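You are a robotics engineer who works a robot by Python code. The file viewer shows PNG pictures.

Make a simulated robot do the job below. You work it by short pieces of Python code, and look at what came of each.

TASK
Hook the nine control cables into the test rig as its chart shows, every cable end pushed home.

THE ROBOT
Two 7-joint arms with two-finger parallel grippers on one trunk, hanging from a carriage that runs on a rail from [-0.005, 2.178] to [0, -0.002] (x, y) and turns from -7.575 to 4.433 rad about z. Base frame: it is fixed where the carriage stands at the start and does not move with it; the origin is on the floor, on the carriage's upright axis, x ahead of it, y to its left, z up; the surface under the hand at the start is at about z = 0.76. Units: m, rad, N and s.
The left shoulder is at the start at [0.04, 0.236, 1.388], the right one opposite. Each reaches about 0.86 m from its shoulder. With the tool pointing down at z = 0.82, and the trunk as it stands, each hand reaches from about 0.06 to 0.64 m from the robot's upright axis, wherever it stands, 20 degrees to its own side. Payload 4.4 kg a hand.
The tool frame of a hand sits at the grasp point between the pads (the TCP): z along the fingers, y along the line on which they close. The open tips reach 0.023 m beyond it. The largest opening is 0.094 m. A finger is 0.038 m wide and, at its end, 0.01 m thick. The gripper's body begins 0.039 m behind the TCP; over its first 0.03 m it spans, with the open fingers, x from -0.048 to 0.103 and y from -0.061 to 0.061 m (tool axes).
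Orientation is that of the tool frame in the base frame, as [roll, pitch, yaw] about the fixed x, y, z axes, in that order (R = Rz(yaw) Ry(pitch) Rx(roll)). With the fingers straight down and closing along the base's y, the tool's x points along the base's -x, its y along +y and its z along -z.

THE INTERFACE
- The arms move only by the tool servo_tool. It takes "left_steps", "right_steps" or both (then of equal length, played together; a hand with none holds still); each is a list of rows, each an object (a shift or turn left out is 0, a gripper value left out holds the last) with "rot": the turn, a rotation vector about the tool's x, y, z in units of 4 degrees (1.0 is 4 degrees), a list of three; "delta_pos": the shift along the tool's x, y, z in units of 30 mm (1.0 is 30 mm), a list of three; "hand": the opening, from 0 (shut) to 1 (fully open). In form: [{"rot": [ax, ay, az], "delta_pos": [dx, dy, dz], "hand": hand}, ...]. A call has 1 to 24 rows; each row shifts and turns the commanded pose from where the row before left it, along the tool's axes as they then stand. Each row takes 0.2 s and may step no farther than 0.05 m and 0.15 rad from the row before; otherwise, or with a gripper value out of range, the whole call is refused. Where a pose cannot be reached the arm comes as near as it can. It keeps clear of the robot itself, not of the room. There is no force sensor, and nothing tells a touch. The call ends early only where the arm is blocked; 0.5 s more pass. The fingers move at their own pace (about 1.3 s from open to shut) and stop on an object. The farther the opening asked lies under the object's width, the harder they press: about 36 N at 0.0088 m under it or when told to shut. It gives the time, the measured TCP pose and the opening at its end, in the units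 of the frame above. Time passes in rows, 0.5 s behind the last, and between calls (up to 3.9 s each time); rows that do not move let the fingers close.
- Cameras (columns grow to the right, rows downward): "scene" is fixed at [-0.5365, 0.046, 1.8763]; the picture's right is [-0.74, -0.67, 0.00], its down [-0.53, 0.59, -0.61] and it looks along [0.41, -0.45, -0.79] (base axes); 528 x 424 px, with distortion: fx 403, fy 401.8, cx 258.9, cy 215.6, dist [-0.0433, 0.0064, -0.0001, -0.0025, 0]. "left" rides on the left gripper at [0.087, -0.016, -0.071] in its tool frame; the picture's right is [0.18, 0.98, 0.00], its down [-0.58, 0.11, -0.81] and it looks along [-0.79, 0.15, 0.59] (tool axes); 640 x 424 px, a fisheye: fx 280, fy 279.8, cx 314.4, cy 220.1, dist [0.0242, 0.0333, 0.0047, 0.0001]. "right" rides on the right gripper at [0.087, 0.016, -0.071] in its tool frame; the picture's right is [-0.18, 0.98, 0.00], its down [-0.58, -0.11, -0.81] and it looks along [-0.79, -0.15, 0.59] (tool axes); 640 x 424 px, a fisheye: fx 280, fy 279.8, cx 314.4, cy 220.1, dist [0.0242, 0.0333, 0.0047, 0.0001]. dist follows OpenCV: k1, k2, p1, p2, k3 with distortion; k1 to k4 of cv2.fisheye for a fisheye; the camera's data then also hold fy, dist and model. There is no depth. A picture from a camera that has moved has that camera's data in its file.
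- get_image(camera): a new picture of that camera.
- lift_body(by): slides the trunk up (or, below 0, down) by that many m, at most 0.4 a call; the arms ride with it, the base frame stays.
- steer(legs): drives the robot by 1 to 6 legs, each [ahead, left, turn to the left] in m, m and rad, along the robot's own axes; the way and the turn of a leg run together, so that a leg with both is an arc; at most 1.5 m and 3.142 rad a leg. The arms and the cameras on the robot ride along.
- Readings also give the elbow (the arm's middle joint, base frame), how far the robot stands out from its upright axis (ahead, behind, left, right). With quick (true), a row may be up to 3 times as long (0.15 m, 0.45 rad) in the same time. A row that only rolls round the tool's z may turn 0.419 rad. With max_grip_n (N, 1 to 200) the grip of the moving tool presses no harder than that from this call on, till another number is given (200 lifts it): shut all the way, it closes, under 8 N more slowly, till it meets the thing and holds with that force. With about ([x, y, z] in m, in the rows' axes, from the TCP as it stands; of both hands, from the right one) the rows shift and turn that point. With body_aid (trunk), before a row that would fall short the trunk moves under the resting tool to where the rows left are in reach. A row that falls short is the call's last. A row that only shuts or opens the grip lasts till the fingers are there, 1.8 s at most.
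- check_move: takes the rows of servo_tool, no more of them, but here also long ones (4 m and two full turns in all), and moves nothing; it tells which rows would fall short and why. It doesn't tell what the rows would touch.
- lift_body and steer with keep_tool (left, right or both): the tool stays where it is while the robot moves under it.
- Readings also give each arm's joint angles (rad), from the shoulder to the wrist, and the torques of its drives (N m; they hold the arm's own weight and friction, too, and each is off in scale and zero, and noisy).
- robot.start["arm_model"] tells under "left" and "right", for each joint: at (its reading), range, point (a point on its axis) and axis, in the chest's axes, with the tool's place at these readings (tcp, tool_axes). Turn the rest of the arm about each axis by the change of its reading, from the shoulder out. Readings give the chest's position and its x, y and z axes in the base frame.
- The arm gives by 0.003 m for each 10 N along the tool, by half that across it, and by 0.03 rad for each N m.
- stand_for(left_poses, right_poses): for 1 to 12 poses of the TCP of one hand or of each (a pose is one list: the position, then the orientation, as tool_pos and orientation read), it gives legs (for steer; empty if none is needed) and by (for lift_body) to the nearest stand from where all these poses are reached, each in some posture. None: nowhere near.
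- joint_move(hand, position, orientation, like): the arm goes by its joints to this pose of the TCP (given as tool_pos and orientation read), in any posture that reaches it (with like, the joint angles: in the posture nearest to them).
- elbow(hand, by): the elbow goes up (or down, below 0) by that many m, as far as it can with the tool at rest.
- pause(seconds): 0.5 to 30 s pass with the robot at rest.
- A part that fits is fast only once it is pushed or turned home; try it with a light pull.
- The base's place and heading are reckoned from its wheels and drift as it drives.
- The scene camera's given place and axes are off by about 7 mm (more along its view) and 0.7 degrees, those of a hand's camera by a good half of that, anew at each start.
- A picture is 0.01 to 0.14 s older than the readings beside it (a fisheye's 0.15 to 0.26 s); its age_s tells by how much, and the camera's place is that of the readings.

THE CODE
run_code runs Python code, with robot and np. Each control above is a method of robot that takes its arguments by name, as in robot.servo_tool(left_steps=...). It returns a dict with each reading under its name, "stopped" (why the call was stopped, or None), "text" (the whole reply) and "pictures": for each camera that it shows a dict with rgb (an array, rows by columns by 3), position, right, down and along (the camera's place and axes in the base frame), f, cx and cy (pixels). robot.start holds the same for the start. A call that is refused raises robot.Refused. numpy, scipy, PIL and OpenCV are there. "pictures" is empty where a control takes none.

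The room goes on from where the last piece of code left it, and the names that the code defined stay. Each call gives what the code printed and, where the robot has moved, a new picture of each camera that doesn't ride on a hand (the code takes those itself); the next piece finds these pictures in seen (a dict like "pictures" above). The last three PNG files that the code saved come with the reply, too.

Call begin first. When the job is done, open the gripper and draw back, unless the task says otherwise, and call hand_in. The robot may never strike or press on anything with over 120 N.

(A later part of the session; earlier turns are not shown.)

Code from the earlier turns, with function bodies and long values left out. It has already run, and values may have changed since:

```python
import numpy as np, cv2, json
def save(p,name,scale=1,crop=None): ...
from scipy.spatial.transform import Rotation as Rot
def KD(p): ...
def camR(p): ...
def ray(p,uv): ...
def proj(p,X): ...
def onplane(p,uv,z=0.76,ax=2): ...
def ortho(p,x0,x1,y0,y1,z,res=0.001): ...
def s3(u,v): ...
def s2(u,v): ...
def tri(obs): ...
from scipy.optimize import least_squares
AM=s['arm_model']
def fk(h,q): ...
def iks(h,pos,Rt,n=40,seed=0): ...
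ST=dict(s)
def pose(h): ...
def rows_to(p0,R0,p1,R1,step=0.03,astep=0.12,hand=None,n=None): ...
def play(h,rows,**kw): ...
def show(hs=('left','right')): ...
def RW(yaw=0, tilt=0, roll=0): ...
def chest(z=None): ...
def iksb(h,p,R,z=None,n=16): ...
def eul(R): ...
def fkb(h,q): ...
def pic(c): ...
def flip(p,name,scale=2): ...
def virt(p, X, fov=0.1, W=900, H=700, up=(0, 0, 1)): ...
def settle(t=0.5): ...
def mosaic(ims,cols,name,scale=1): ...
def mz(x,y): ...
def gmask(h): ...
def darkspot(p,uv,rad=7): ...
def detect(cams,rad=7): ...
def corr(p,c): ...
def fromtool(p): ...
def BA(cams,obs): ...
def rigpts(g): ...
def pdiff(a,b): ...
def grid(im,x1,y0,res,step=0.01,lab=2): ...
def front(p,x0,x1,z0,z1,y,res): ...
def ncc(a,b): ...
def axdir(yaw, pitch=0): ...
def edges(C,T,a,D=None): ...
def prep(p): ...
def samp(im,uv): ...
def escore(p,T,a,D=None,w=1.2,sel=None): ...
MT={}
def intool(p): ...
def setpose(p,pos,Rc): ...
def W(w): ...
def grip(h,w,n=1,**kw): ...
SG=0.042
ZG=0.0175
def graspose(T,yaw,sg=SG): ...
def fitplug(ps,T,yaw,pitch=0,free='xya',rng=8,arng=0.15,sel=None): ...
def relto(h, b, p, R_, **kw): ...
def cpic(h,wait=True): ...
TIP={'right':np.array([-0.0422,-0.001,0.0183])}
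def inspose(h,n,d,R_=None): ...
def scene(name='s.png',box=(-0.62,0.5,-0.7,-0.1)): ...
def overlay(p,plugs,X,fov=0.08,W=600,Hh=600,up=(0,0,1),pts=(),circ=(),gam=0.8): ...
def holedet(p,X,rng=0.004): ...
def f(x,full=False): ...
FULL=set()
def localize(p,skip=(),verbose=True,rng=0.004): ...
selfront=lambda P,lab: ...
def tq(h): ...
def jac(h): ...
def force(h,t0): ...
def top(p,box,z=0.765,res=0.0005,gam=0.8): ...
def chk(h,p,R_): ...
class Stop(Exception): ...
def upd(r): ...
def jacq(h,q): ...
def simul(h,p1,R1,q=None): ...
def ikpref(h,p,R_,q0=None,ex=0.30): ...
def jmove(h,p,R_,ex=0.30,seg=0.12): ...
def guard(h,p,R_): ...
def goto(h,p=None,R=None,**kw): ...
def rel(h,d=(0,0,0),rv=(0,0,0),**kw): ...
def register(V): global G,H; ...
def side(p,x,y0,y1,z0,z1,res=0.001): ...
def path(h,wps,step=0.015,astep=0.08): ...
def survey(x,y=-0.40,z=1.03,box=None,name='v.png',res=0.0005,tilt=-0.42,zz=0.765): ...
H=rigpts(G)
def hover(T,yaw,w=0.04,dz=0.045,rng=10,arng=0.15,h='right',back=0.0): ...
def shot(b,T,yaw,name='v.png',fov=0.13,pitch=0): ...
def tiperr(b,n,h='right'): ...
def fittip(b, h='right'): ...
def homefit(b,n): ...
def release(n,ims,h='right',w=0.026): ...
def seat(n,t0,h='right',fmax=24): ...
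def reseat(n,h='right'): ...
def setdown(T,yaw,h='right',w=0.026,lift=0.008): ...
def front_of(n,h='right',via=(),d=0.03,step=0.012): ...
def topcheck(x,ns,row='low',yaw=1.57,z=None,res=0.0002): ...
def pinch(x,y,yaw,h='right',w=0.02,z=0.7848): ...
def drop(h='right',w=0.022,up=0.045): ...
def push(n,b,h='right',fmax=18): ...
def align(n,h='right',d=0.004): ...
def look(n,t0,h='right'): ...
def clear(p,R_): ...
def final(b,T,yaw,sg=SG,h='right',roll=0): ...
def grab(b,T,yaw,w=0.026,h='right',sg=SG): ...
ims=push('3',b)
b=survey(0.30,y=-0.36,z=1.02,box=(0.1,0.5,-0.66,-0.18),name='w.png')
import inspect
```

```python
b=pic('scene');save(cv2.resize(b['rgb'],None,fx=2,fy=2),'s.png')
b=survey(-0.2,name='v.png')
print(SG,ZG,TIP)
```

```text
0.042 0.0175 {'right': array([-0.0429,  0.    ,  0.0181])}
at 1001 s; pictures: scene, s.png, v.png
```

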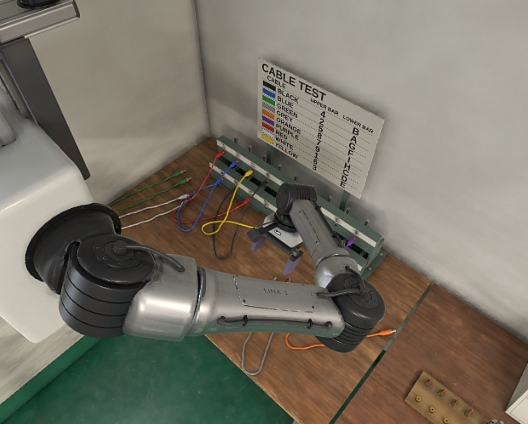

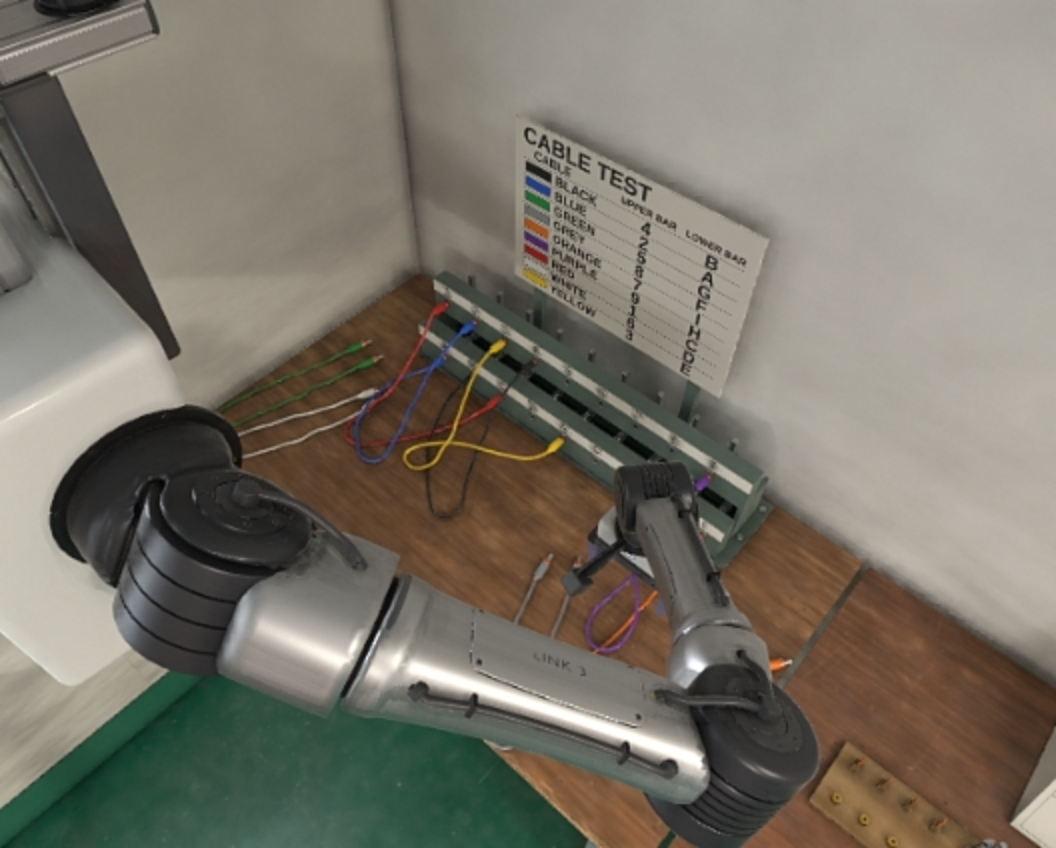

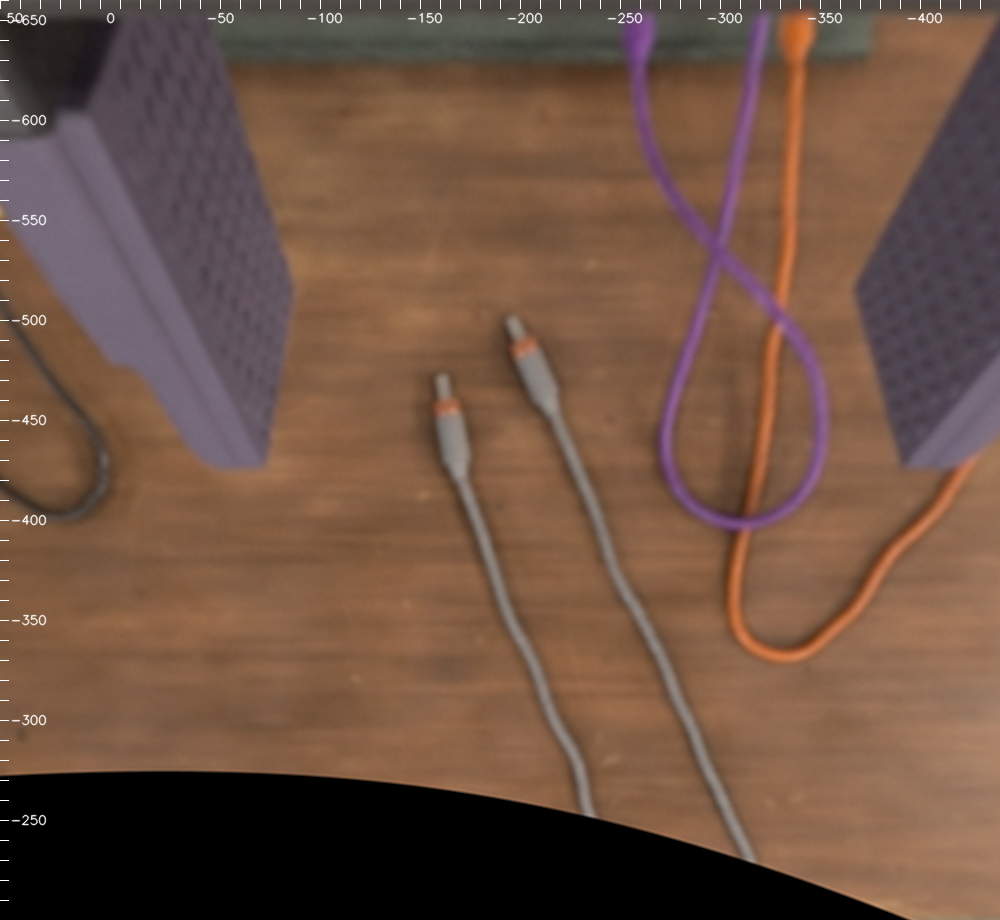

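```python
for p,R_ in [((0.22,-0.2,0.90),RW(0,0.2)),((0.2,-0.22,0.90),RW(0)),((0.12,-0.28,0.90),RW(0)),((0.02,-0.35,0.9),RW(0))]:
    q,err=ikpref('left',np.array(p),R_);print(p,q.round(2),round(err,4),fkb('left',q)[2][3].round(3))
    q,E,err=simul('left',np.array(p,float),R_);print('   simul',np.round(q,2),E[:,0].max().round(3),err)
print(np.array(AM['left']['range']).round(2))
```

```text
(0.22, -0.2, 0.9) [-0.65 -0.25  0.17  2.17 -0.05 -1.29 -0.22] 0.0 [0.156 0.147 1.118]
   simul [-0.63 -0.36  0.25  2.17 -0.06 -1.28 -0.34] 0.204 1.1748017681318975e-09
(0.2, -0.22, 0.9) [-0.51 -0.25  0.12  2.12 -0.16 -1.57 -0.16] 0.0 [0.152 0.102 1.093]
   simul [-0.49 -0.38  0.22  2.12 -0.22 -1.54 -0.3 ] 0.204 1.1102688838997098e-09
(0.12, -0.28, 0.9) [-0.35 -0.25 -0.08  1.97 -0.26 -1.63  0.04] 0.0 [0.142 0.046 1.074]
   simul [-0.35 -0.39  0.04  1.97 -0.36 -1.58 -0.11] 0.195 3.1578220837156208e-09
(0.02, -0.35, 0.9) [-0.1  -0.25 -0.29  1.69 -0.27 -1.66  0.31] 0.0 [ 0.129 -0.042  1.063]
   simul [-0.13 -0.4  -0.14  1.69 -0.41 -1.6   0.16] 0.198 2.400425591548377e-09
[[-1.15  2.97]
 [-0.4   2.57]
 [-2.57  2.57]
 [ 0.03  2.51]
 [-2.86  2.86]
 [-2.01  2.01]
 [-3.    3.  ]]
at 1001 s; pictures: none, as the robot has not moved
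```

```python
def ikel(h,p,R_,q0=None,ex=0.33):
    q0=np.array(ST[h+'_joint angles'] if q0 is None else q0,float);lo,hi=np.array(AM[h]['range']).T
    def f(q):
        pp,RR,P=fkb(h,q)
        return np.r_[(pp-p)*300,Rot.from_matrix(RR@R_.T).as_rotvec()*100,(q-q0)*0.1,(P[3][0]-ex)*10,np.maximum(0,lo+0.15-q)*4,np.maximum(0,q-hi+0.15)*4]
    r=least_squares(f,np.clip(q0,lo+.011,hi-.011),bounds=(lo+.01,hi-.01));return r.x,np.linalg.norm(r.fun[:6])/300
q=None
for p,R_ in [((0.23,-0.17,0.90),RW(-0.4,0.35)),((0.2,-0.22,0.90),RW(-0.2,0.1)),((0.12,-0.28,0.90),RW(0)),((0.02,-0.35,0.9),RW(0))]:
    q,err=ikel('left',np.array(p),R_,q);print(p,q.round(2),round(err,4),fkb('left',q)[2][3].round(3))
```

```text
(0.23, -0.17, 0.9) [-0.81  0.23 -0.07  2.19  0.16 -1.01 -0.16] 0.0 [0.329 0.183 1.152]
(0.2, -0.22, 0.9) [-0.53  0.26 -0.24  2.14  0.07 -1.46  0.21] 0.0 [0.33  0.095 1.096]
(0.12, -0.28, 0.9) [-0.16  0.31 -0.58  1.97  0.16 -1.66  0.71] 0.0 [ 0.33  -0.029  1.064]
(0.02, -0.35, 0.9) [ 0.51  0.37 -1.32  1.69  0.59 -1.49  1.3 ] 0.0 [ 0.325 -0.246  1.116]
at 1001 s; pictures: none, as the robot has not moved
```

```python
def jm(h,p,R_,ex=0.33):
    q0=np.array(ST[h+'_joint angles']);q,err=ikel(h,np.array(p,float),R_,ex=ex)
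    F=[fkb(h,q0+(q-q0)*t) for t in np.linspace(0,1,6)];mx=max(f_[2][3][0] for f_ in F);mz_=min(f_[0][2] for f_ in F)
    if err>0.003 or mx>0.405 or mz_<min(p[2],pose(h)[0][2])-0.03: raise Stop(f'jm guard {err} {mx} {mz_}')
    upd(robot.joint_move(hand=h,position=list(map(float,p)),orientation=eul(R_),like=list(map(float,q))));print(pose(h)[0],np.round(ST[h+'_elbow'],3),np.round(ST[h+'_joint angles'],2))
goto('right',(-0.36,-0.42,1.0),RW(0))
for p,R_ in [((0.23,-0.17,0.90),RW(-0.4,0.35)),((0.2,-0.22,0.90),RW(-0.2,0.1)),((0.12,-0.28,0.90),RW(0)),((0.02,-0.35,0.9),RW(0))]:
    jm('left',p,R_,ex=0.32)
show()
```

```text
[ 0.2305 -0.1714  0.9003] [0.327 0.183 1.15 ] [-0.82  0.21 -0.06  2.19  0.16 -1.02 -0.18]
[ 0.1996 -0.2205  0.9   ] [0.321 0.098 1.097] [-0.53  0.23 -0.22  2.14  0.06 -1.47  0.17]
[ 0.1198 -0.2801  0.901 ] [ 0.318 -0.018  1.058] [-0.19  0.26 -0.53  1.97  0.13 -1.67  0.65]
[ 0.0182 -0.3508  0.9003] [ 0.315 -0.222  1.099] [ 0.42  0.34 -1.18  1.69  0.51 -1.55  1.2 ]
left [ 0.0182 -0.3508  0.9003] [ 3.138 -0.001  1.572] w 0.0942 q [ 0.417  0.337 -1.178  1.686  0.511 -1.55   1.201] elb [ 0.3151 -0.2215  1.0991]
right [-0.3599 -0.418   0.999 ] [ 3.139 -0.001  1.573] w 0.094 q [ 0.92   1.005 -1.468  1.778  1.122 -1.211  0.768] elb [-0.5507 -0.1835  1.2922]
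t 1008.6 base [-0.0008, 0.0068, -1.638] chest [0.0012, 0.0012, 1.4255] out [0.498, 0.094, 0.404, 0.607]
at 1009 s; pictures: scene
```

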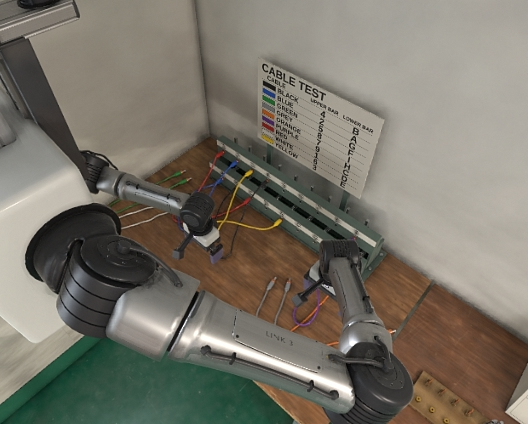

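```python
def reach(h,p,R_,hd,tz,q0=None,ex=0.32):
    c=np.array(ST['chest']['position'] if isinstance(ST.get('chest'),dict) else [0,0,1.4255])
    dh=hd-HD();Rz=Rot.from_euler('z',-dh).as_matrix()
    p2=Rz@np.array(p,float)+[0,0,TZ()-tz];R2=Rz@R_
    q0=np.array(ST[h+'_joint angles'] if q0 is None else q0,float);lo,hi=np.array(AM[h]['range']).T
    def f(q):
        pp,RR,P=fkb(h,q);e=Rz.T@P[3]
        return np.r_[(pp-p2)*300,Rot.from_matrix(RR@R2.T).as_rotvec()*100,(q-q0)*0.1,max(0,e[0]-ex)*10 if h=='left' else 0,np.maximum(0,lo+0.15-q)*4,np.maximum(0,q-hi+0.15)*4]
    r=least_squares(f,np.clip(q0,lo+.011,hi-.011),bounds=(lo+.01,hi-.01));return r.x.round(2),round(np.linalg.norm(r.fun[:6])/300,4),(Rz.T@fkb(h,r.x)[2][3]-[0,0,TZ()-tz]).round(2)
print([k for k in ST.keys()])
```

```text
['stopped', 'text', 't', 'left_tool_pos', 'left_orientation', 'left_grip_width', 'left_joint angles', 'left_joint torques', 'left_elbow', 'right_tool_pos', 'right_orientation', 'right_grip_width', 'right_joint angles', 'right_joint torques', 'right_elbow', 'trunk travel left (down, up)', 'robot x, y, heading', 'stands out', 'chest position', 'chest axes', 'pictures', 'arm_model', "left joints allow a turn about the tool's z of", 'left hand out of reach, approached as far as the arm can', 'right hand out of reach, approached as far as the arm can', "right joints allow a turn about the tool's z of", 'stopped in row 7 (left hand)', 'stopped in row 2 (left hand)']
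at 1009 s; pictures: none, as the robot has not moved
```

```python
HD=lambda:ST['robot x, y, heading'][2];TZ=lambda:ST['chest position'][2]
for hd,tz in [(-1.638,1.35),(-1.638,1.30),(-1.75,1.35),(-1.85,1.35)]:
    print(hd,tz)
    print(' Lgrasp',reach('left',(-0.168,-0.432,0.7855),RW(0.18),hd,tz))
    print(' L F',reach('left',(-0.111,-0.62,0.824),RW(0),hd,tz))
    print(' Rgrasp',reach('right',(-0.212,-0.465,0.7855),RW(0.42),hd,tz))
    print(' R 8',reach('right',(-0.217,-0.665,0.904),RW(0),hd,tz))
    print(' R wait',reach('right',(-0.27,-0.47,0.9),RW(0),hd,tz))
```

```text
-1.638 1.35
 Lgrasp (array([ 0.75, -0.27, -1.48,  0.68,  0.8 , -1.17,  1.32]), np.float64(0.0), array([ 0.09, -0.29,  1.09]))
 L F (array([ 0.98, -0.33, -1.18,  0.18,  0.88, -1.07,  0.63]), np.float64(0.0479), array([ 0.06, -0.34,  1.17]))
 Rgrasp (array([ 0.84,  0.5 , -1.6 ,  1.28,  1.01, -1.06,  0.45]), np.float64(0.0), array([-0.41, -0.27,  1.12]))
 R 8 (array([ 1.13,  0.  , -1.35,  0.21,  1.26, -1.19,  0.14]), np.float64(0.0001), array([-0.23, -0.37,  1.2 ]))
 R wait (array([ 0.94,  0.74, -1.48,  1.6 ,  1.08, -1.26,  0.85]), np.float64(0.0), array([-0.48, -0.25,  1.18]))
-1.638 1.3
 Lgrasp (array([ 0.64, -0.22, -1.14,  0.94,  0.49, -1.43,  1.27]), np.float64(0.0), array([ 0.11, -0.27,  1.02]))
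 L F (array([ 1.06, -0.34, -1.41,  0.18,  1.14, -1.13,  0.65]), np.float64(0.0267), array([ 0.06, -0.34,  1.14]))
 Rgrasp (array([ 0.9 ,  0.57, -1.58,  1.45,  1.02, -1.15,  0.51]), np.float64(0.0), array([-0.43, -0.27,  1.09]))
 R 8 (array([ 1.17,  0.2 , -1.39,  0.64,  1.26, -1.31,  0.38]), np.float64(0.0), array([-0.3 , -0.36,  1.16]))
 R wait (array([ 1.  ,  0.79, -1.46,  1.71,  1.13, -1.34,  0.88]), np.float64(0.0), array([-0.49, -0.25,  1.15]))
-1.75 1.35
 Lgrasp (array([ 0.61, -0.16, -1.12,  0.86,  0.49, -1.31,  1.29]), np.float64(0.0), array([ 0.1 , -0.28,  1.06]))
 L F (array([ 0.96, -0.26, -0.86,  0.18,  0.62, -1.09,  0.62]), np.float64(0.0271), array([ 0.05, -0.36,  1.16]))
 Rgrasp (array([ 0.87,  0.36, -1.61,  1.17,  1.03, -1.08,  0.36]), np.float64(0.0), array([-0.39, -0.25,  1.12]))
 R 8 (array([ 1.14, -0.11, -1.31,  0.18,  1.19, -1.17,  0.13]), np.float64(0.0222), array([-0.23, -0.34,  1.2 ]))
 R wait (array([ 0.98,  0.59, -1.5 ,  1.5 ,  1.09, -1.28,  0.78]), np.float64(0.0), array([-0.47, -0.23,  1.17]))
-1.85 1.35
 Lgrasp (array([ 0.58, -0.04, -1.08,  0.99,  0.49, -1.35,  1.35]), np.float64(0.0), array([ 0.11, -0.3 ,  1.05]))
 L F (array([ 0.96, -0.18, -0.88,  0.18,  0.69, -1.1 ,  0.63]), np.float64(0.0084), array([ 0.04, -0.38,  1.16]))
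 Rgrasp (array([ 0.88,  0.24, -1.62,  1.06,  1.04, -1.09,  0.27]), np.float64(0.0), array([-0.37, -0.23,  1.11]))
 R 8 (array([ 1.14, -0.2 , -1.33,  0.18,  1.17, -1.16,  0.12]), np.float64(0.042), array([-0.23, -0.32,  1.21]))
 R wait (array([ 1.  ,  0.46, -1.51,  1.4 ,  1.09, -1.3 ,  0.71]), np.float64(0.0), array([-0.45, -0.22,  1.16]))
at 1009 s; pictures: none, as the robot has not moved
```

```python
print(reach('left',(-0.111,-0.62,0.824),RW(0),-1.93,1.30))
goto('right',(-0.36,-0.42,1.10),RW(0))
goto('left',(0.02,-0.37,0.97),RW(0));print(ST['left_elbow'])
upd(robot.steer(legs=[[0,0,-1.93-HD()]]));show()
upd(robot.lift_body(by=-0.06));show()
```

```text
(array([ 0.86,  0.12, -0.95,  0.79,  0.74, -1.38,  0.88]), np.float64(0.0), array([ 0.12, -0.4 ,  1.07]))
[0.3214, -0.2437, 1.1137]
left [-0.0905 -0.3624  0.9702] [3.141 0.002 1.268] w 0.0942 q [ 0.496  0.356 -1.127  1.822  0.6   -1.707  1.225] elb [ 0.2352 -0.3298  1.1143]
right [-0.4716 -0.2956  1.101 ] [-3.141  0.001  1.268] w 0.094 q [ 1.063  1.091 -1.405  1.941  1.25  -1.389  0.791] elb [-0.593   0.0009  1.331 ]
t 1012.4 base [-0.0015, 0.0011, -1.948] chest [0.0012, 0.0009, 1.4258] out [0.502, 0.094, 0.41, 0.626]
left [-0.0917 -0.3623  0.9108] [-3.14   0.002  1.268] w 0.0942 q [ 0.496  0.356 -1.126  1.824  0.6   -1.707  1.227] elb [ 0.2344 -0.3305  1.0542]
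right [-0.4712 -0.2952  1.0416] [-3.141  0.001  1.267] w 0.094 q [ 1.065  1.091 -1.403  1.941  1.25  -1.391  0.789] elb [-0.5915  0.0026  1.2706]
t 1013.7 base [-0.0015, 0.0011, -1.948] chest [-0.0015, 0.0012, 1.3641] out [0.503, 0.094, 0.41, 0.626]
at 1014 s; pictures: scene
```

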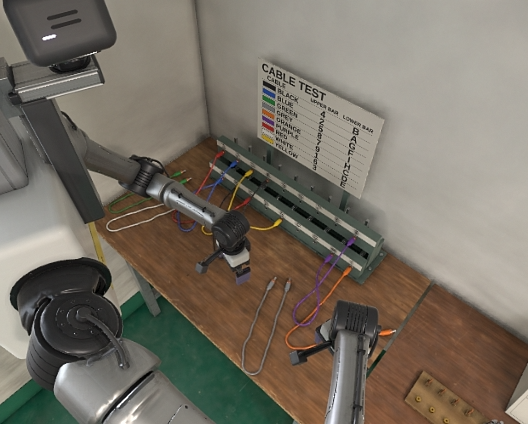

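```python
goto('left',(-0.13,-0.40,0.96),RW(0.1))
upd(robot.lift_body(by=-0.06));show()
b,T,yaw=hover((-0.161,-0.473),0.18,h='left');shot(b,T,yaw,'h.png');show(['left'])
```

```text
left [-0.1278 -0.3999  0.8994] [-3.14  -0.005  1.664] w 0.0942 q [ 0.543  0.236 -0.979  1.752  0.597 -1.843  1.522] elb [ 0.1823 -0.3359  0.9993]
right [-0.4716 -0.2946  0.9823] [-3.141  0.001  1.267] w 0.094 q [ 1.059  1.089 -1.401  1.939  1.246 -1.389  0.791] elb [-0.592   0.0007  1.2119]
t 1016.4 base [-0.0015, 0.0011, -1.948] chest [-0.001, 0.002, 1.306] out [0.502, 0.094, 0.368, 0.626]
plug [-0.1596 -0.4714  0.768 ] 0.191 score 3.51
left [-0.1672 -0.4296  0.8266] [3.136 0.003 1.752] w 0.0405 q [ 0.559  0.113 -0.986  1.391  0.517 -1.637  1.475] elb [ 0.1416 -0.3278  0.9982]
t 1019.2 base [-0.0015, 0.0011, -1.948] chest [-0.0008, 0.0022, 1.3059] out [0.518, 0.094, 0.329, 0.626]
at 1019 s; pictures: scene, h.png
```

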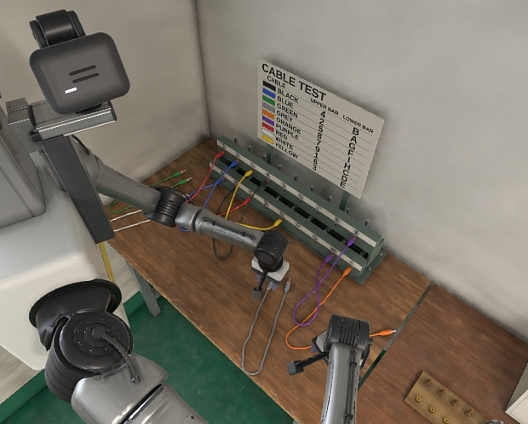

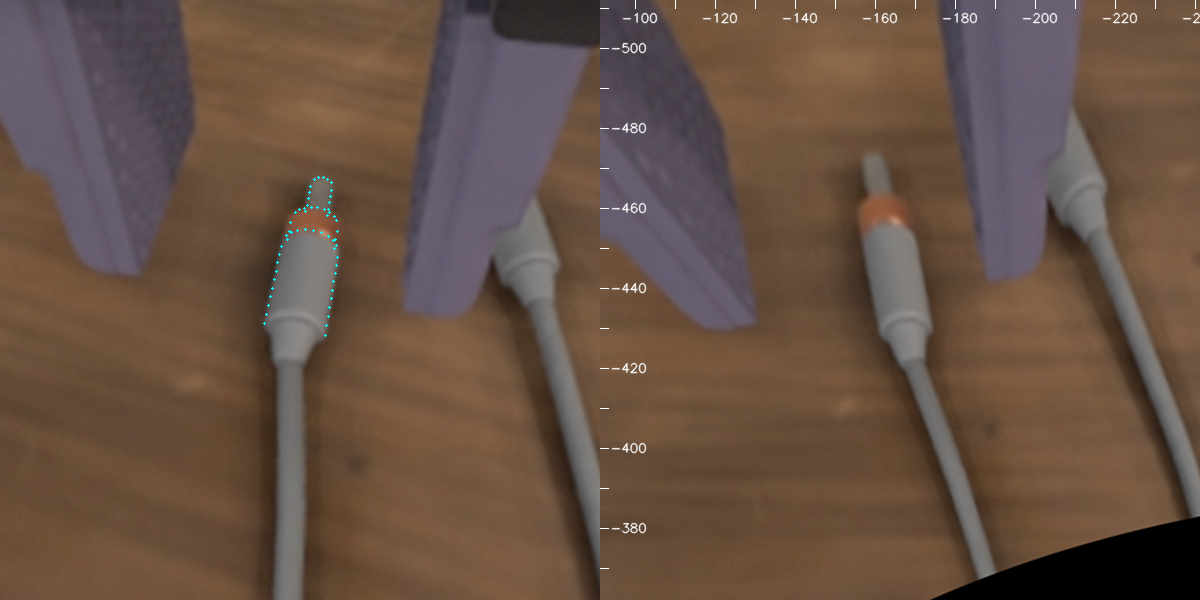

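```python
print(MT);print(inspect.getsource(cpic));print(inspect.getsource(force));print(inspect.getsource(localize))
grab(b,T,yaw,h='left')
```

```text
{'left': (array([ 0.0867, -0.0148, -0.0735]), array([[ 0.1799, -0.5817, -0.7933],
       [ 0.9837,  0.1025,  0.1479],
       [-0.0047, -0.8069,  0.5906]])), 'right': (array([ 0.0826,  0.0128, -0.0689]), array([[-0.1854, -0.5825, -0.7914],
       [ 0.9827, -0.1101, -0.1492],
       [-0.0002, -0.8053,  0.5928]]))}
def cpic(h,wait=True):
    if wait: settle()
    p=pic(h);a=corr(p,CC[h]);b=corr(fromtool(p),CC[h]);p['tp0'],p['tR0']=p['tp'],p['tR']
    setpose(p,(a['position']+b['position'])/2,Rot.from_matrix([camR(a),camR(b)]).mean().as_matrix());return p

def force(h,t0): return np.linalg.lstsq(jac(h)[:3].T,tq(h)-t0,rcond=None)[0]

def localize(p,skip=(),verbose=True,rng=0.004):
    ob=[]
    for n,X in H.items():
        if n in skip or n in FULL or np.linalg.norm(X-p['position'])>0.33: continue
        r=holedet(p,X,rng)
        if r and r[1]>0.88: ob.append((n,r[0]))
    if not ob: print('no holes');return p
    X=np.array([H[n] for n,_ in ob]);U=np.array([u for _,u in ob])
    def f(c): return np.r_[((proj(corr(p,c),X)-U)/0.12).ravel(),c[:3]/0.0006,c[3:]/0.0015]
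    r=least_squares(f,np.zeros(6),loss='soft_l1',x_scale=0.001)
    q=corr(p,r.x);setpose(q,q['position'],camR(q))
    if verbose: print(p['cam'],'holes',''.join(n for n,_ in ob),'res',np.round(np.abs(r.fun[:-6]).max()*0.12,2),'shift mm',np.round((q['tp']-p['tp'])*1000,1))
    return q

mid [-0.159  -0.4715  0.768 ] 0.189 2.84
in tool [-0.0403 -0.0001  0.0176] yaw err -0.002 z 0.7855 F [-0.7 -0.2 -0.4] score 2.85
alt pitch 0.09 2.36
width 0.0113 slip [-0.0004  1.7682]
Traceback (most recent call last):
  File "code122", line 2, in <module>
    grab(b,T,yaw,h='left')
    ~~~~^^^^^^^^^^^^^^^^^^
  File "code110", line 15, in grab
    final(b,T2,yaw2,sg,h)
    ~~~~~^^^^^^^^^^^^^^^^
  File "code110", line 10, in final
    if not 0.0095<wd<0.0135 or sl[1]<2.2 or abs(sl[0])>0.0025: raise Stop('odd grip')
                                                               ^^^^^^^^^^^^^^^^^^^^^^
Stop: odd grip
at 1025 s; pictures: scene, g.png
```

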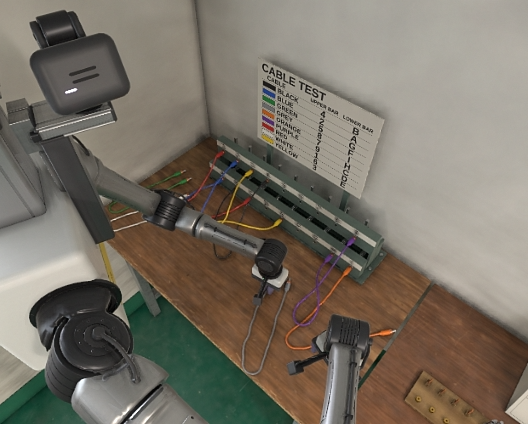

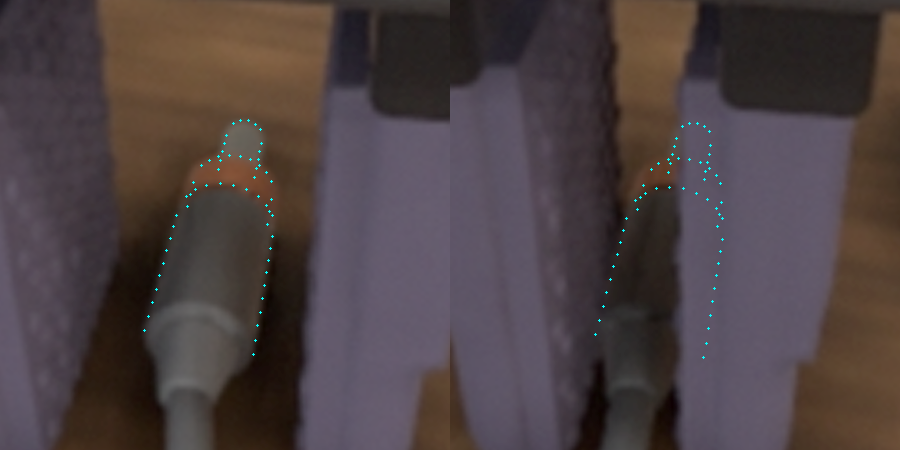

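```python
def fittip(b,h='right'):
    q=intool(b);a=np.array([-1.,0,0])
    if h=='right': sel=lambda P,lab:(lab>=3)&(np.abs(P[:,1]+0.001)<0.0035)
    else: sel=lambda P,lab:(lab>=3)&(P[:,1]>0.0012)&(P[:,1]<0.0052)
    ds=np.arange(-0.004,0.0041,0.0002);s_=[escore(q,TIP[h]+[0,0,d],a,sel=sel) for d in ds];return ds[int(np.argmax(s_))],max(s_)
print(TIP,fittip(cpic('left'),'left'))
rel('left',(0,0,0.035),step=0.012)
goto('left',(-0.05,-0.40,0.84),RW(0.3),step=0.015)
b2=cpic('left');print(fittip(b2,'left'))
b=survey(-0.27,z=1.02,name='v.png',box=(-0.45,0.05,-0.66,-0.2));show()
```

```text
{'right': array([-0.0429,  0.    ,  0.0181]), 'left': array([-0.0403,  0.    ,  0.0181])} (np.float64(-0.00039999999999999845), np.float64(2.583833290530663))
(np.float64(-0.00039999999999999845), np.float64(2.7340891457351355))
left [-0.0519 -0.4     0.8404] [-3.138  0.001  1.876] w 0.0113 q [ 0.375  0.391 -0.915  1.81   0.534 -1.716  1.623] elb [ 0.2597 -0.3039  0.9795]
right [-0.2694 -0.4038  1.0209] [ 3.138 -0.422  1.57 ] w 0.094 q [ 1.285  0.431 -1.543  1.58   1.611 -1.778  0.801] elb [-0.4776 -0.2188  1.2064]
t 1032.3 base [-0.0015, 0.0011, -1.948] chest [0.0005, 0.0018, 1.3035] out [0.598, 0.094, 0.431, 0.43]
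at 1032 s; pictures: scene, v.png
```

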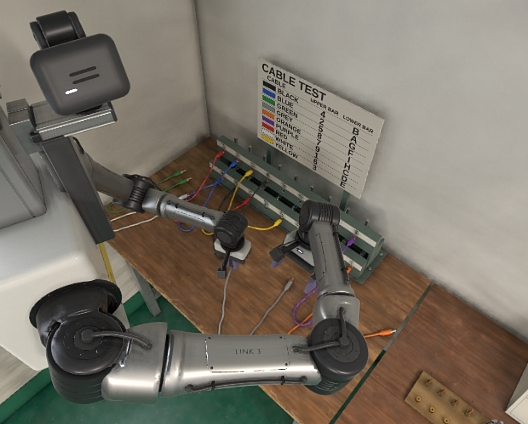

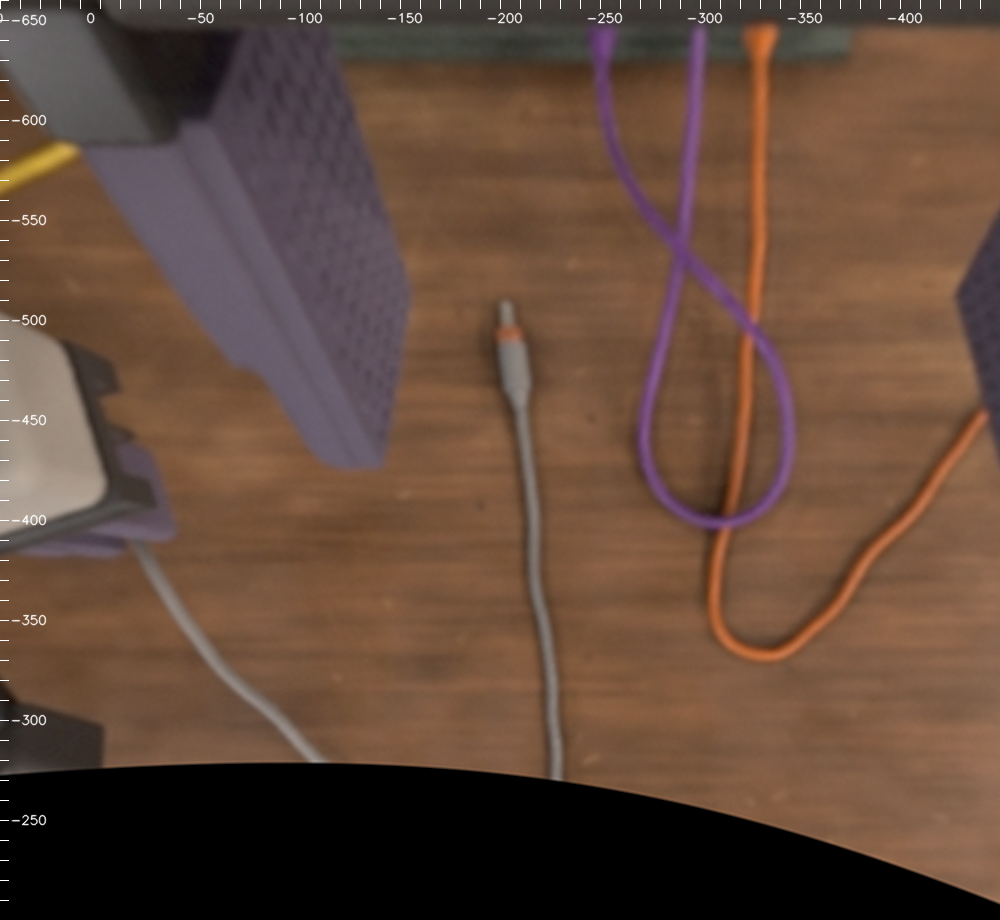

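```python
goto('right',(-0.22,-0.45,0.90),RW(0.15),hand=W(0.04))
b,T,yaw=hover((-0.202,-0.507),0.15);shot(b,T,yaw,'h.png')
grab(b,T,yaw)
```

```text
plug [-0.2016 -0.507   0.768 ] 0.142 score 3.51
mid [-0.2023 -0.5079  0.768 ] 0.136 2.84
in tool [-0.0421 -0.0014  0.0175] yaw err -0.001 z 0.7854 F [-0.3 -1.2 -0.1] score 3.0
alt pitch -0.16 2.69
width 0.0118 slip [-0.0002  2.7891]
at 1042 s; pictures: scene, h.png, g.png
```

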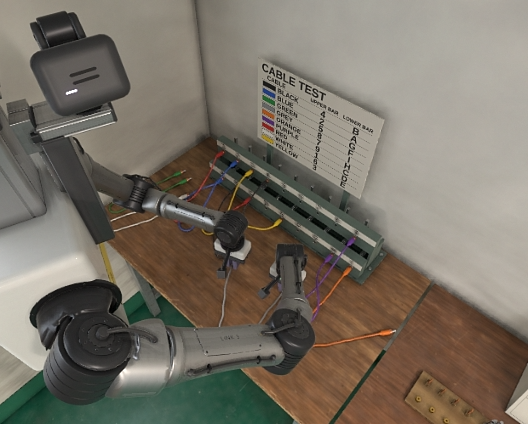

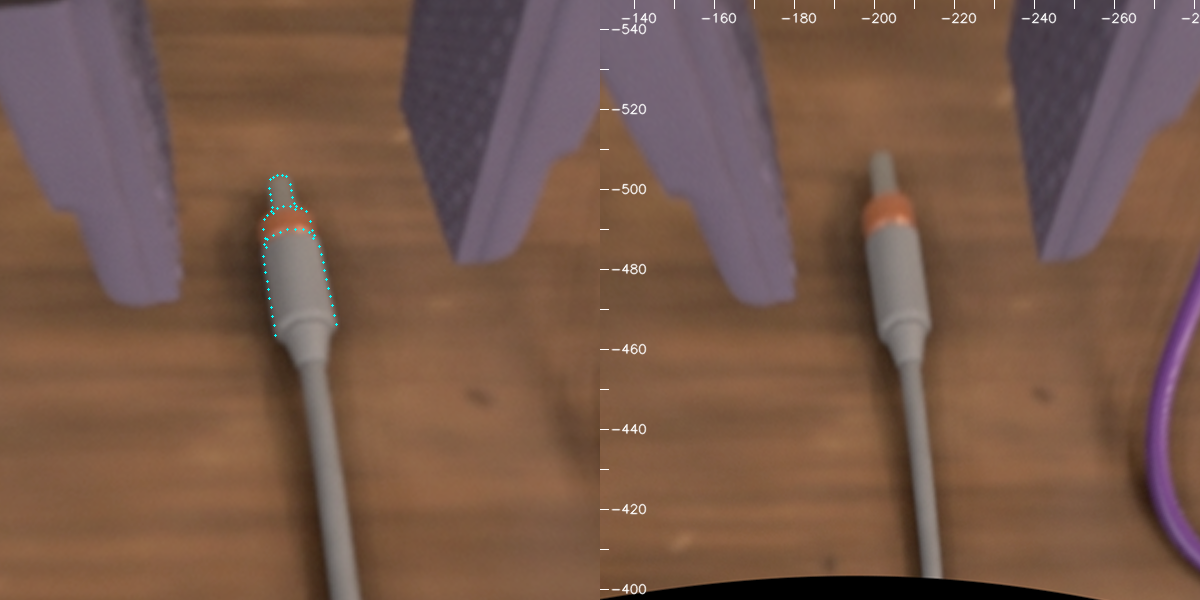

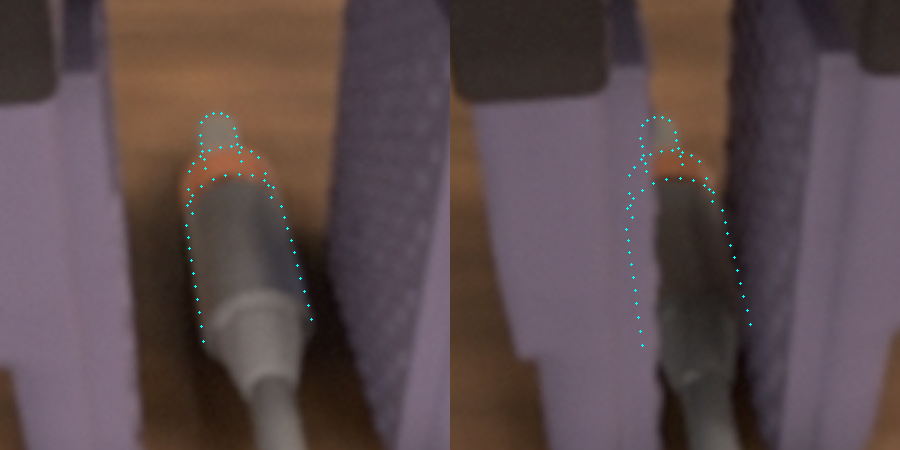

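```python
rel('right',(0,0,0.04),step=0.012)
goto('right',(-0.29,-0.47,0.92),RW(0),step=0.015)
goto('left',(-0.105,-0.50,0.83),RW(0),step=0.015)
p,R_=inspose('left','F',0.03);goto('left',p,R_,step=0.012);show()
b=align('F',h='left')
br=localize(cpic('right'),rng=0.007)
tip=b['tp']+b['tR']@TIP['left']
mosaic([overlay(b,[(tip,-b['tR'][:,0])],H['F'],0.06,500,500,circ=[H['F']]),overlay(br,[(tip,-b['tR'][:,0])],H['F']+[0,0.015,0],0.06,500,500,circ=[H['F']])],2,'a.png')
```

```text
left [-0.1114 -0.5679  0.8233] [-3.141  0.005  1.569] w 0.0113 q [ 0.73   0.199 -0.932  1.089  0.672 -1.477  1.025] elb [ 0.151  -0.3825  1.0398]
right [-0.2903 -0.4703  0.921 ] [-3.14  -0.005  1.569] w 0.0118 q [ 1.169  0.419 -1.592  1.44   1.227 -1.351  0.693] elb [-0.4688 -0.2083  1.1633]
t 1049.2 base [-0.0015, 0.0011, -1.948] chest [0.0013, 0.0017, 1.304] out [0.624, 0.094, 0.369, 0.428]
left holes DG res 0.02 shift mm [-1.6  0.1  0.1]
slip z -0.0004 3.21
left holes DG8 res 0.12 shift mm [-0.3  0.3 -0.3]
err mm [1.  3.7 0.5]
err mm [ 0.2  4.5 -0.7]
right holes G res 0.01 shift mm [ 0.4  0.1 -0. ]
at 1054 s; pictures: scene, a.png
```

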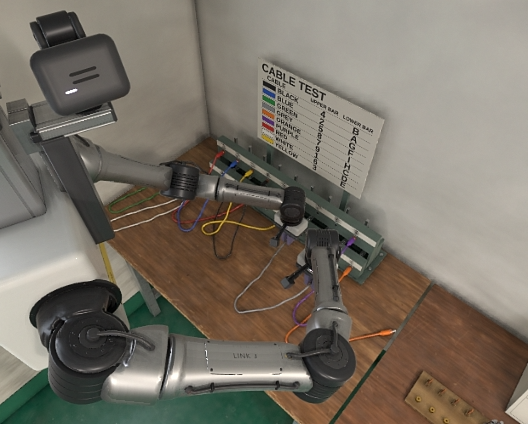

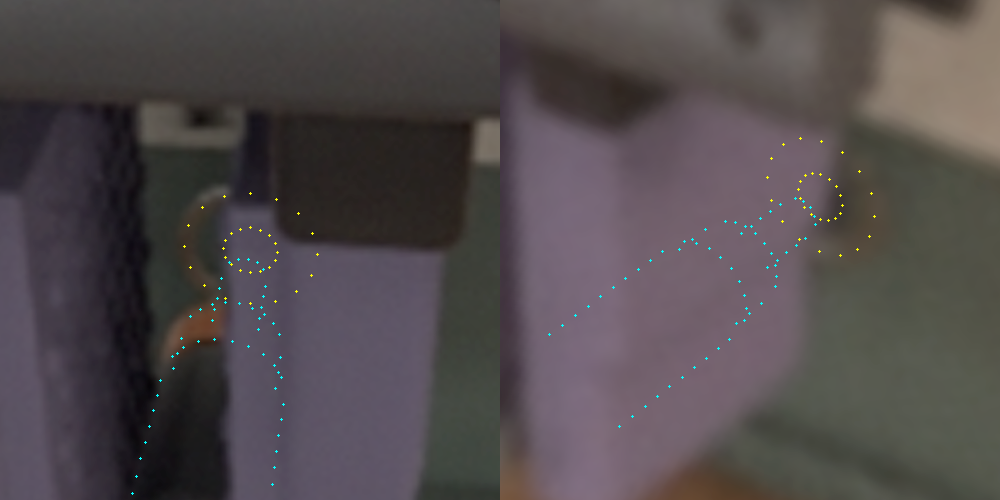

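```python
ims=push('F',b,h='left');release('F',ims,h='left');show(['left'])
```

```text
tip [-0.4 -5.8  0.9] F [-2.1 -3.6 -4.7]
  tip [ -0.4 -12.8   0.9] F [ -3.4 -14.5  -4.9]
  tip [ -0.5 -12.9   0.6] F [ -4.7 -18.7  -6.6]
slip [0.  2.6]
  tip [ -0.4 -12.9   0.7] F [-2.3 -6.5 -3.4]
F depth by picture (np.float64(13.0), np.float64(3.55))
left [-0.1109 -0.5719  0.9176] [ 3.141 -0.002  1.574] w 0.0264 q [ 0.801  0.262 -0.895  1.314  0.749 -1.698  1.11 ] elb [ 0.1723 -0.4056  1.0622]
t 1066.8 base [-0.0015, 0.0011, -1.948] chest [0.0007, 0.0023, 1.304] out [0.629, 0.094, 0.392, 0.428]
at 1067 s; pictures: scene, i.png
```

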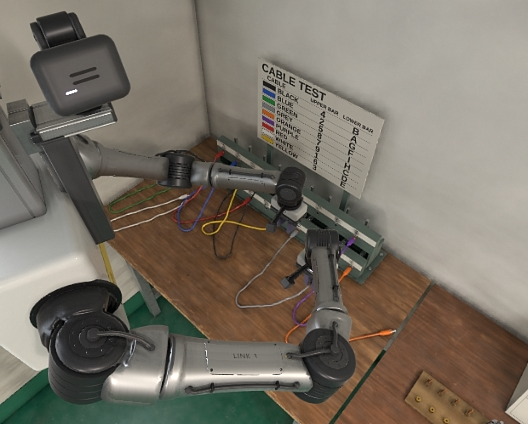

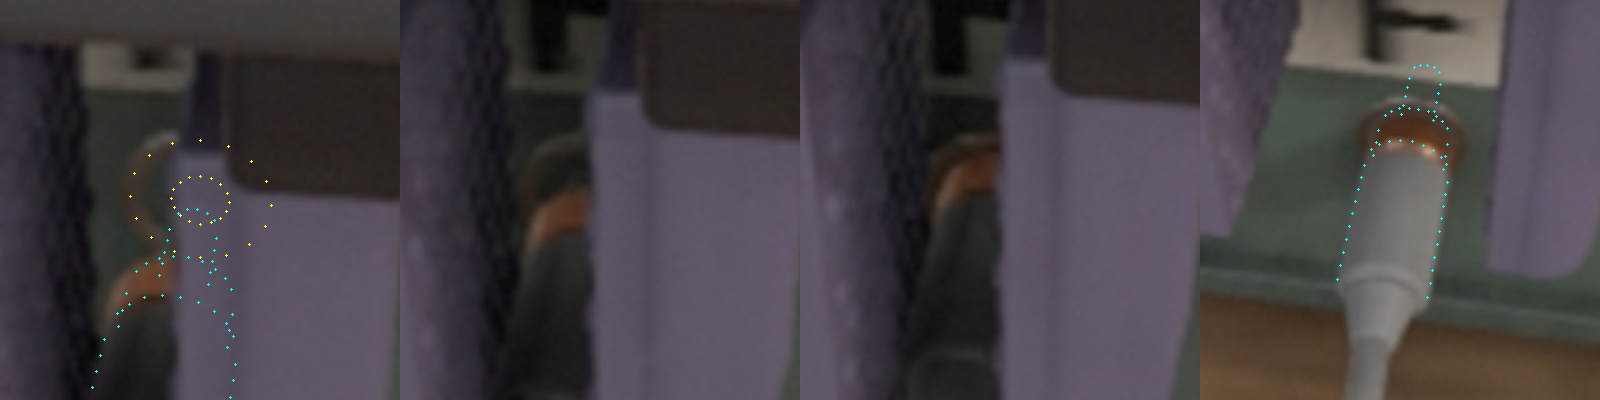

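```python
goto('left',(-0.06,-0.42,0.96),RW(0),step=0.02)
print(ST['left_elbow'])
dh=-1.58-HD();E=Rot.from_euler('z',dh).as_matrix()@np.array(ST['left_elbow']);print(E)
assert E[0]<0.39
upd(robot.steer(legs=[[0,0,dh]],keep_tool='right'));show()
print(reach('right',(-0.217,-0.665,0.904),RW(0),HD(),TZ()))
```

```text
[0.2621, -0.4073, 1.0674]
[ 0.3911 -0.2857  1.0674]
Traceback (most recent call last):
  File "code128", line 4, in <module>
    assert E[0]<0.39
           ^^^^^^^^^
AssertionError
at 1069 s; pictures: scene
```

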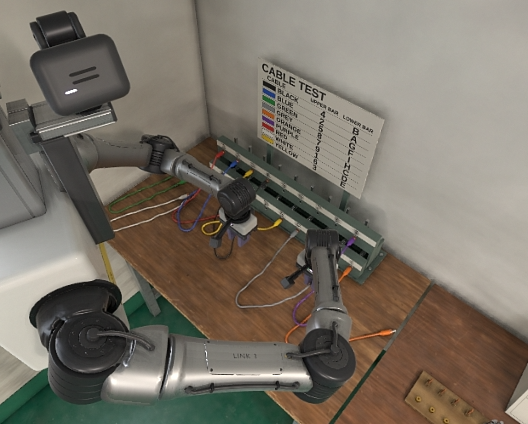

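```python
jm('left',(-0.06,-0.39,0.93),RW(-0.3),ex=0.20)
dh=-1.60-HD();E=Rot.from_euler('z',dh).as_matrix()@np.array(ST['left_elbow']);print(E)
assert E[0]<0.37
upd(robot.steer(legs=[[0,0,dh]],keep_tool='right'));show()
print(reach('right',(-0.217,-0.665,0.904),RW(0),HD(),TZ()))
```

```text
[-0.0582 -0.3903  0.9302] [ 0.256 -0.358  1.014] [ 0.55  0.44 -1.    2.    0.74 -1.88  1.22]
[ 0.3631 -0.2491  1.0141]
left [ 0.0752 -0.3877  0.9304] [-3.14  -0.002  1.613] w 0.0264 q [ 0.555  0.438 -1.002  2.002  0.737 -1.878  1.227] elb [ 0.3636 -0.2488  1.018 ]
right [-0.2917 -0.4672  0.9202] [ 3.14  -0.001  1.562] w 0.0118 q [ 1.084  0.897 -1.546  1.77   1.196 -1.288  0.899] elb [-0.5177 -0.2513  1.1828]
t 1073.5 base [0.0019, 0.0029, -1.605] chest [-0.0003, 0.0018, 1.3047] out [0.532, 0.094, 0.445, 0.579]
(array([ 1.18,  0.27, -1.47,  0.72,  1.32, -1.28,  0.43]), np.float64(0.0), array([-0.32, -0.37,  1.17]))
at 1074 s; pictures: scene
```

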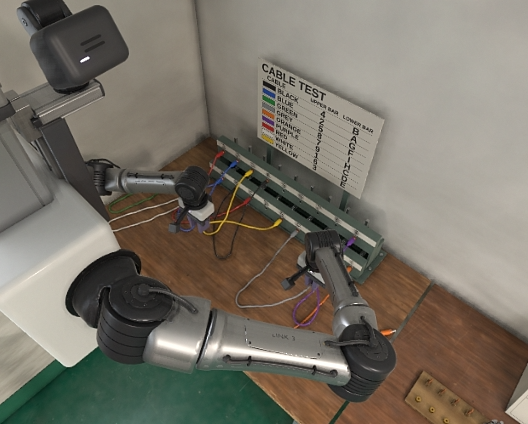

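```python
front_of('8',via=[((-0.225,-0.52,0.915),RW(0))])
b=align('8');ims=push('8',b);release('8',ims)
b=survey(-0.27,z=1.03,name='v.png',box=(-0.56,-0.02,-0.66,-0.2))
```

```text
right holes G567 res 0.07 shift mm [-1.1  0.6 -0.3]
slip z -0.0002 3.01
right holes G567 res 0.09 shift mm [-0.4  0.6 -0.7]
err mm [-0.5  3.7 -0.7]
  tip [-0.5 -5.8 -0.8] F [-1.  -3.5 -2.2]
  tip [ -0.4 -13.4  -0.8] F [ -0.8 -13.4  -2.8]
  tip [ -0.3 -13.4  -0.8] F [ -0.6 -17.1  -4. ]
  tip [ -0.3 -13.5  -0.9] F [ -1.  -22.2  -5.7]
slip [0.     2.3939]
  tip [ -0.3 -13.4  -0.8] F [-0.6 -7.2 -3.1]
8 depth by picture (np.float64(12.4), np.float64(3.33))
at 1097 s; pictures: scene, i.png, v.png
```

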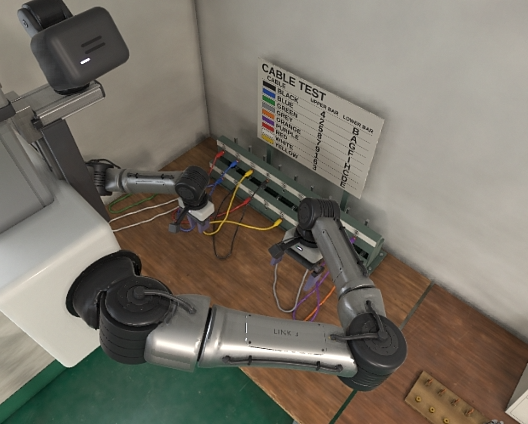

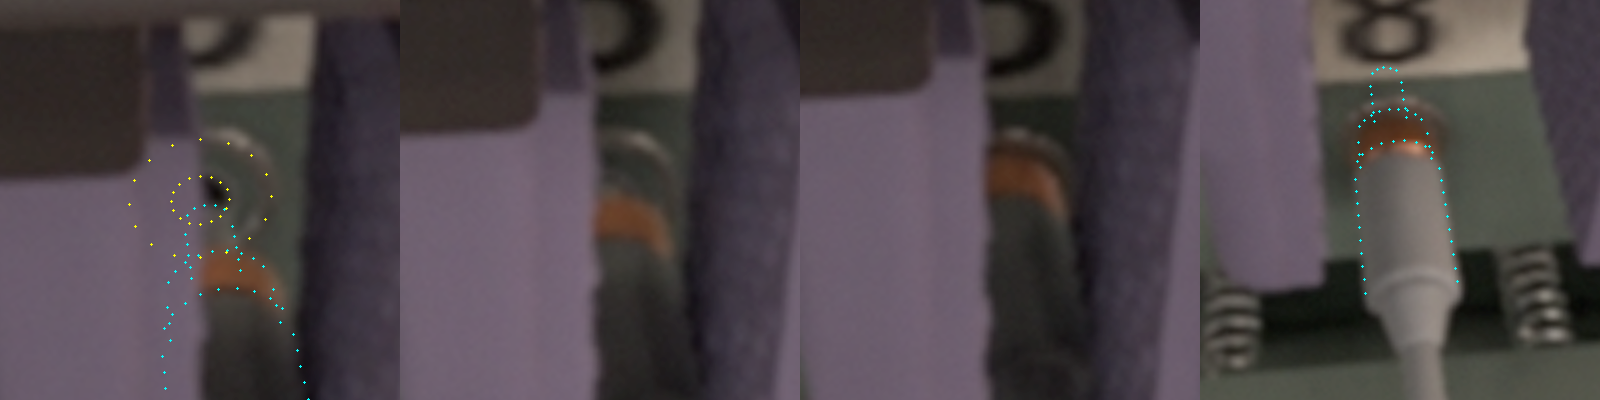

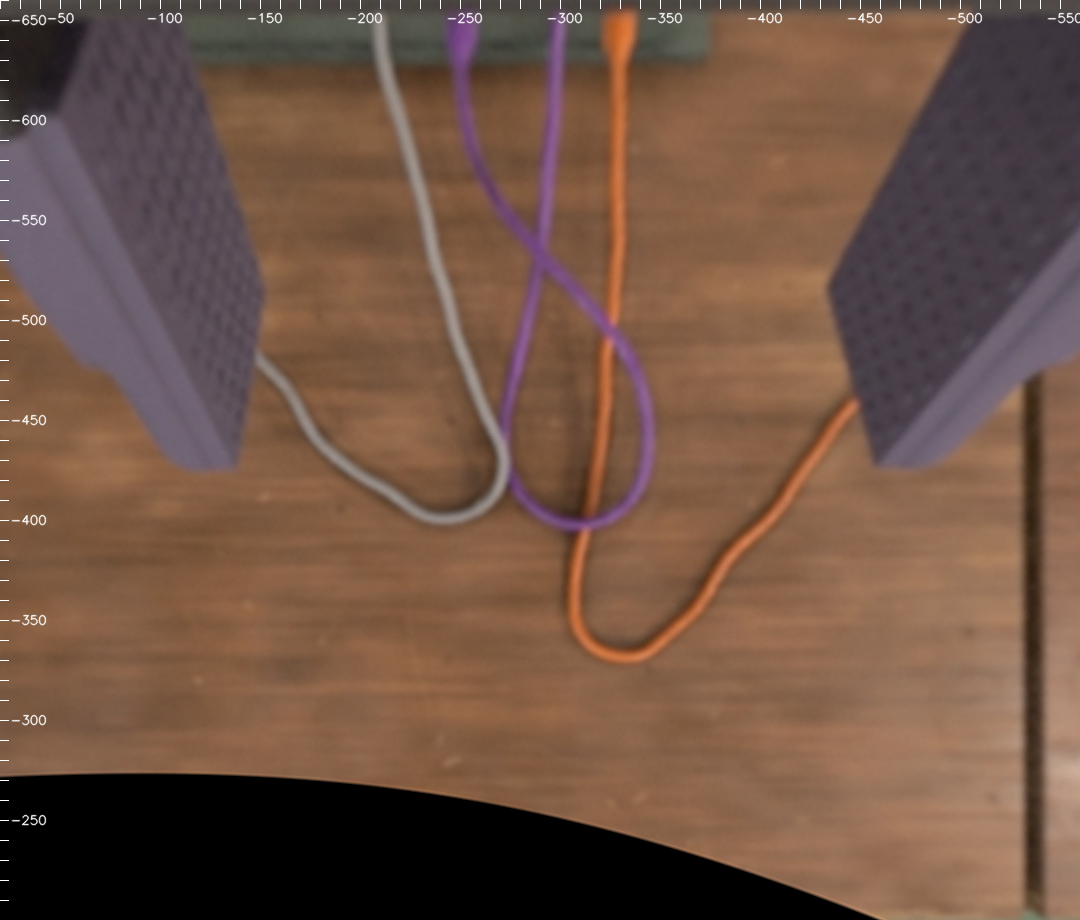

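```python
upd(robot.lift_body(by=0.07))
for p,R_ in [((0.2,-0.39,1.0),RW(0,-0.2)),((0.30,-0.39,1.0),RW(0,-0.3))]:
    print(ikel('left',np.array(p),R_,ex=0.32))
jm('left',(0.18,-0.39,1.0),RW(0,-0.15),ex=0.33)
jm('left',(0.30,-0.39,1.0),RW(0,-0.25),ex=0.33)
grip('left',0.094,2)
b=cpic('left');save(top(b,(0.02,0.52,-0.66,-0.18),0.765,0.0005),'v.png');save(b['rgb'],'l.png');show()
```

```text
(array([ 0.3912,  0.6023, -0.6648,  1.9973,  0.9085, -1.9971,  0.9073]), np.float64(0.00011322720344158093))
(array([ 0.3169,  0.7656, -0.5094,  1.9256,  1.0319, -1.9971,  0.7125]), np.float64(0.00015019244030016452))
Traceback (most recent call last):
  File "code131", line 4, in <module>
    jm('left',(0.18,-0.39,1.0),RW(0,-0.15),ex=0.33)
    ~~^^^^^^^^^^^^^^^^^^^^^^^^^^^^^^^^^^^^^^^^^^^^^
  File "code117", line 4, in jm
    if err>0.003 or mx>0.405 or mz_<min(p[2],pose(h)[0][2])-0.03: raise Stop(f'jm guard {err} {mx} {mz_}')
                                                                  ^^^^^^^^^^^^^^^^^^^^^^^^^^^^^^^^^^^^^^^^
Stop: jm guard 9.287547285090995e-05 0.41111073597750486 0.9982691707373939
at 1098 s; pictures: scene
```

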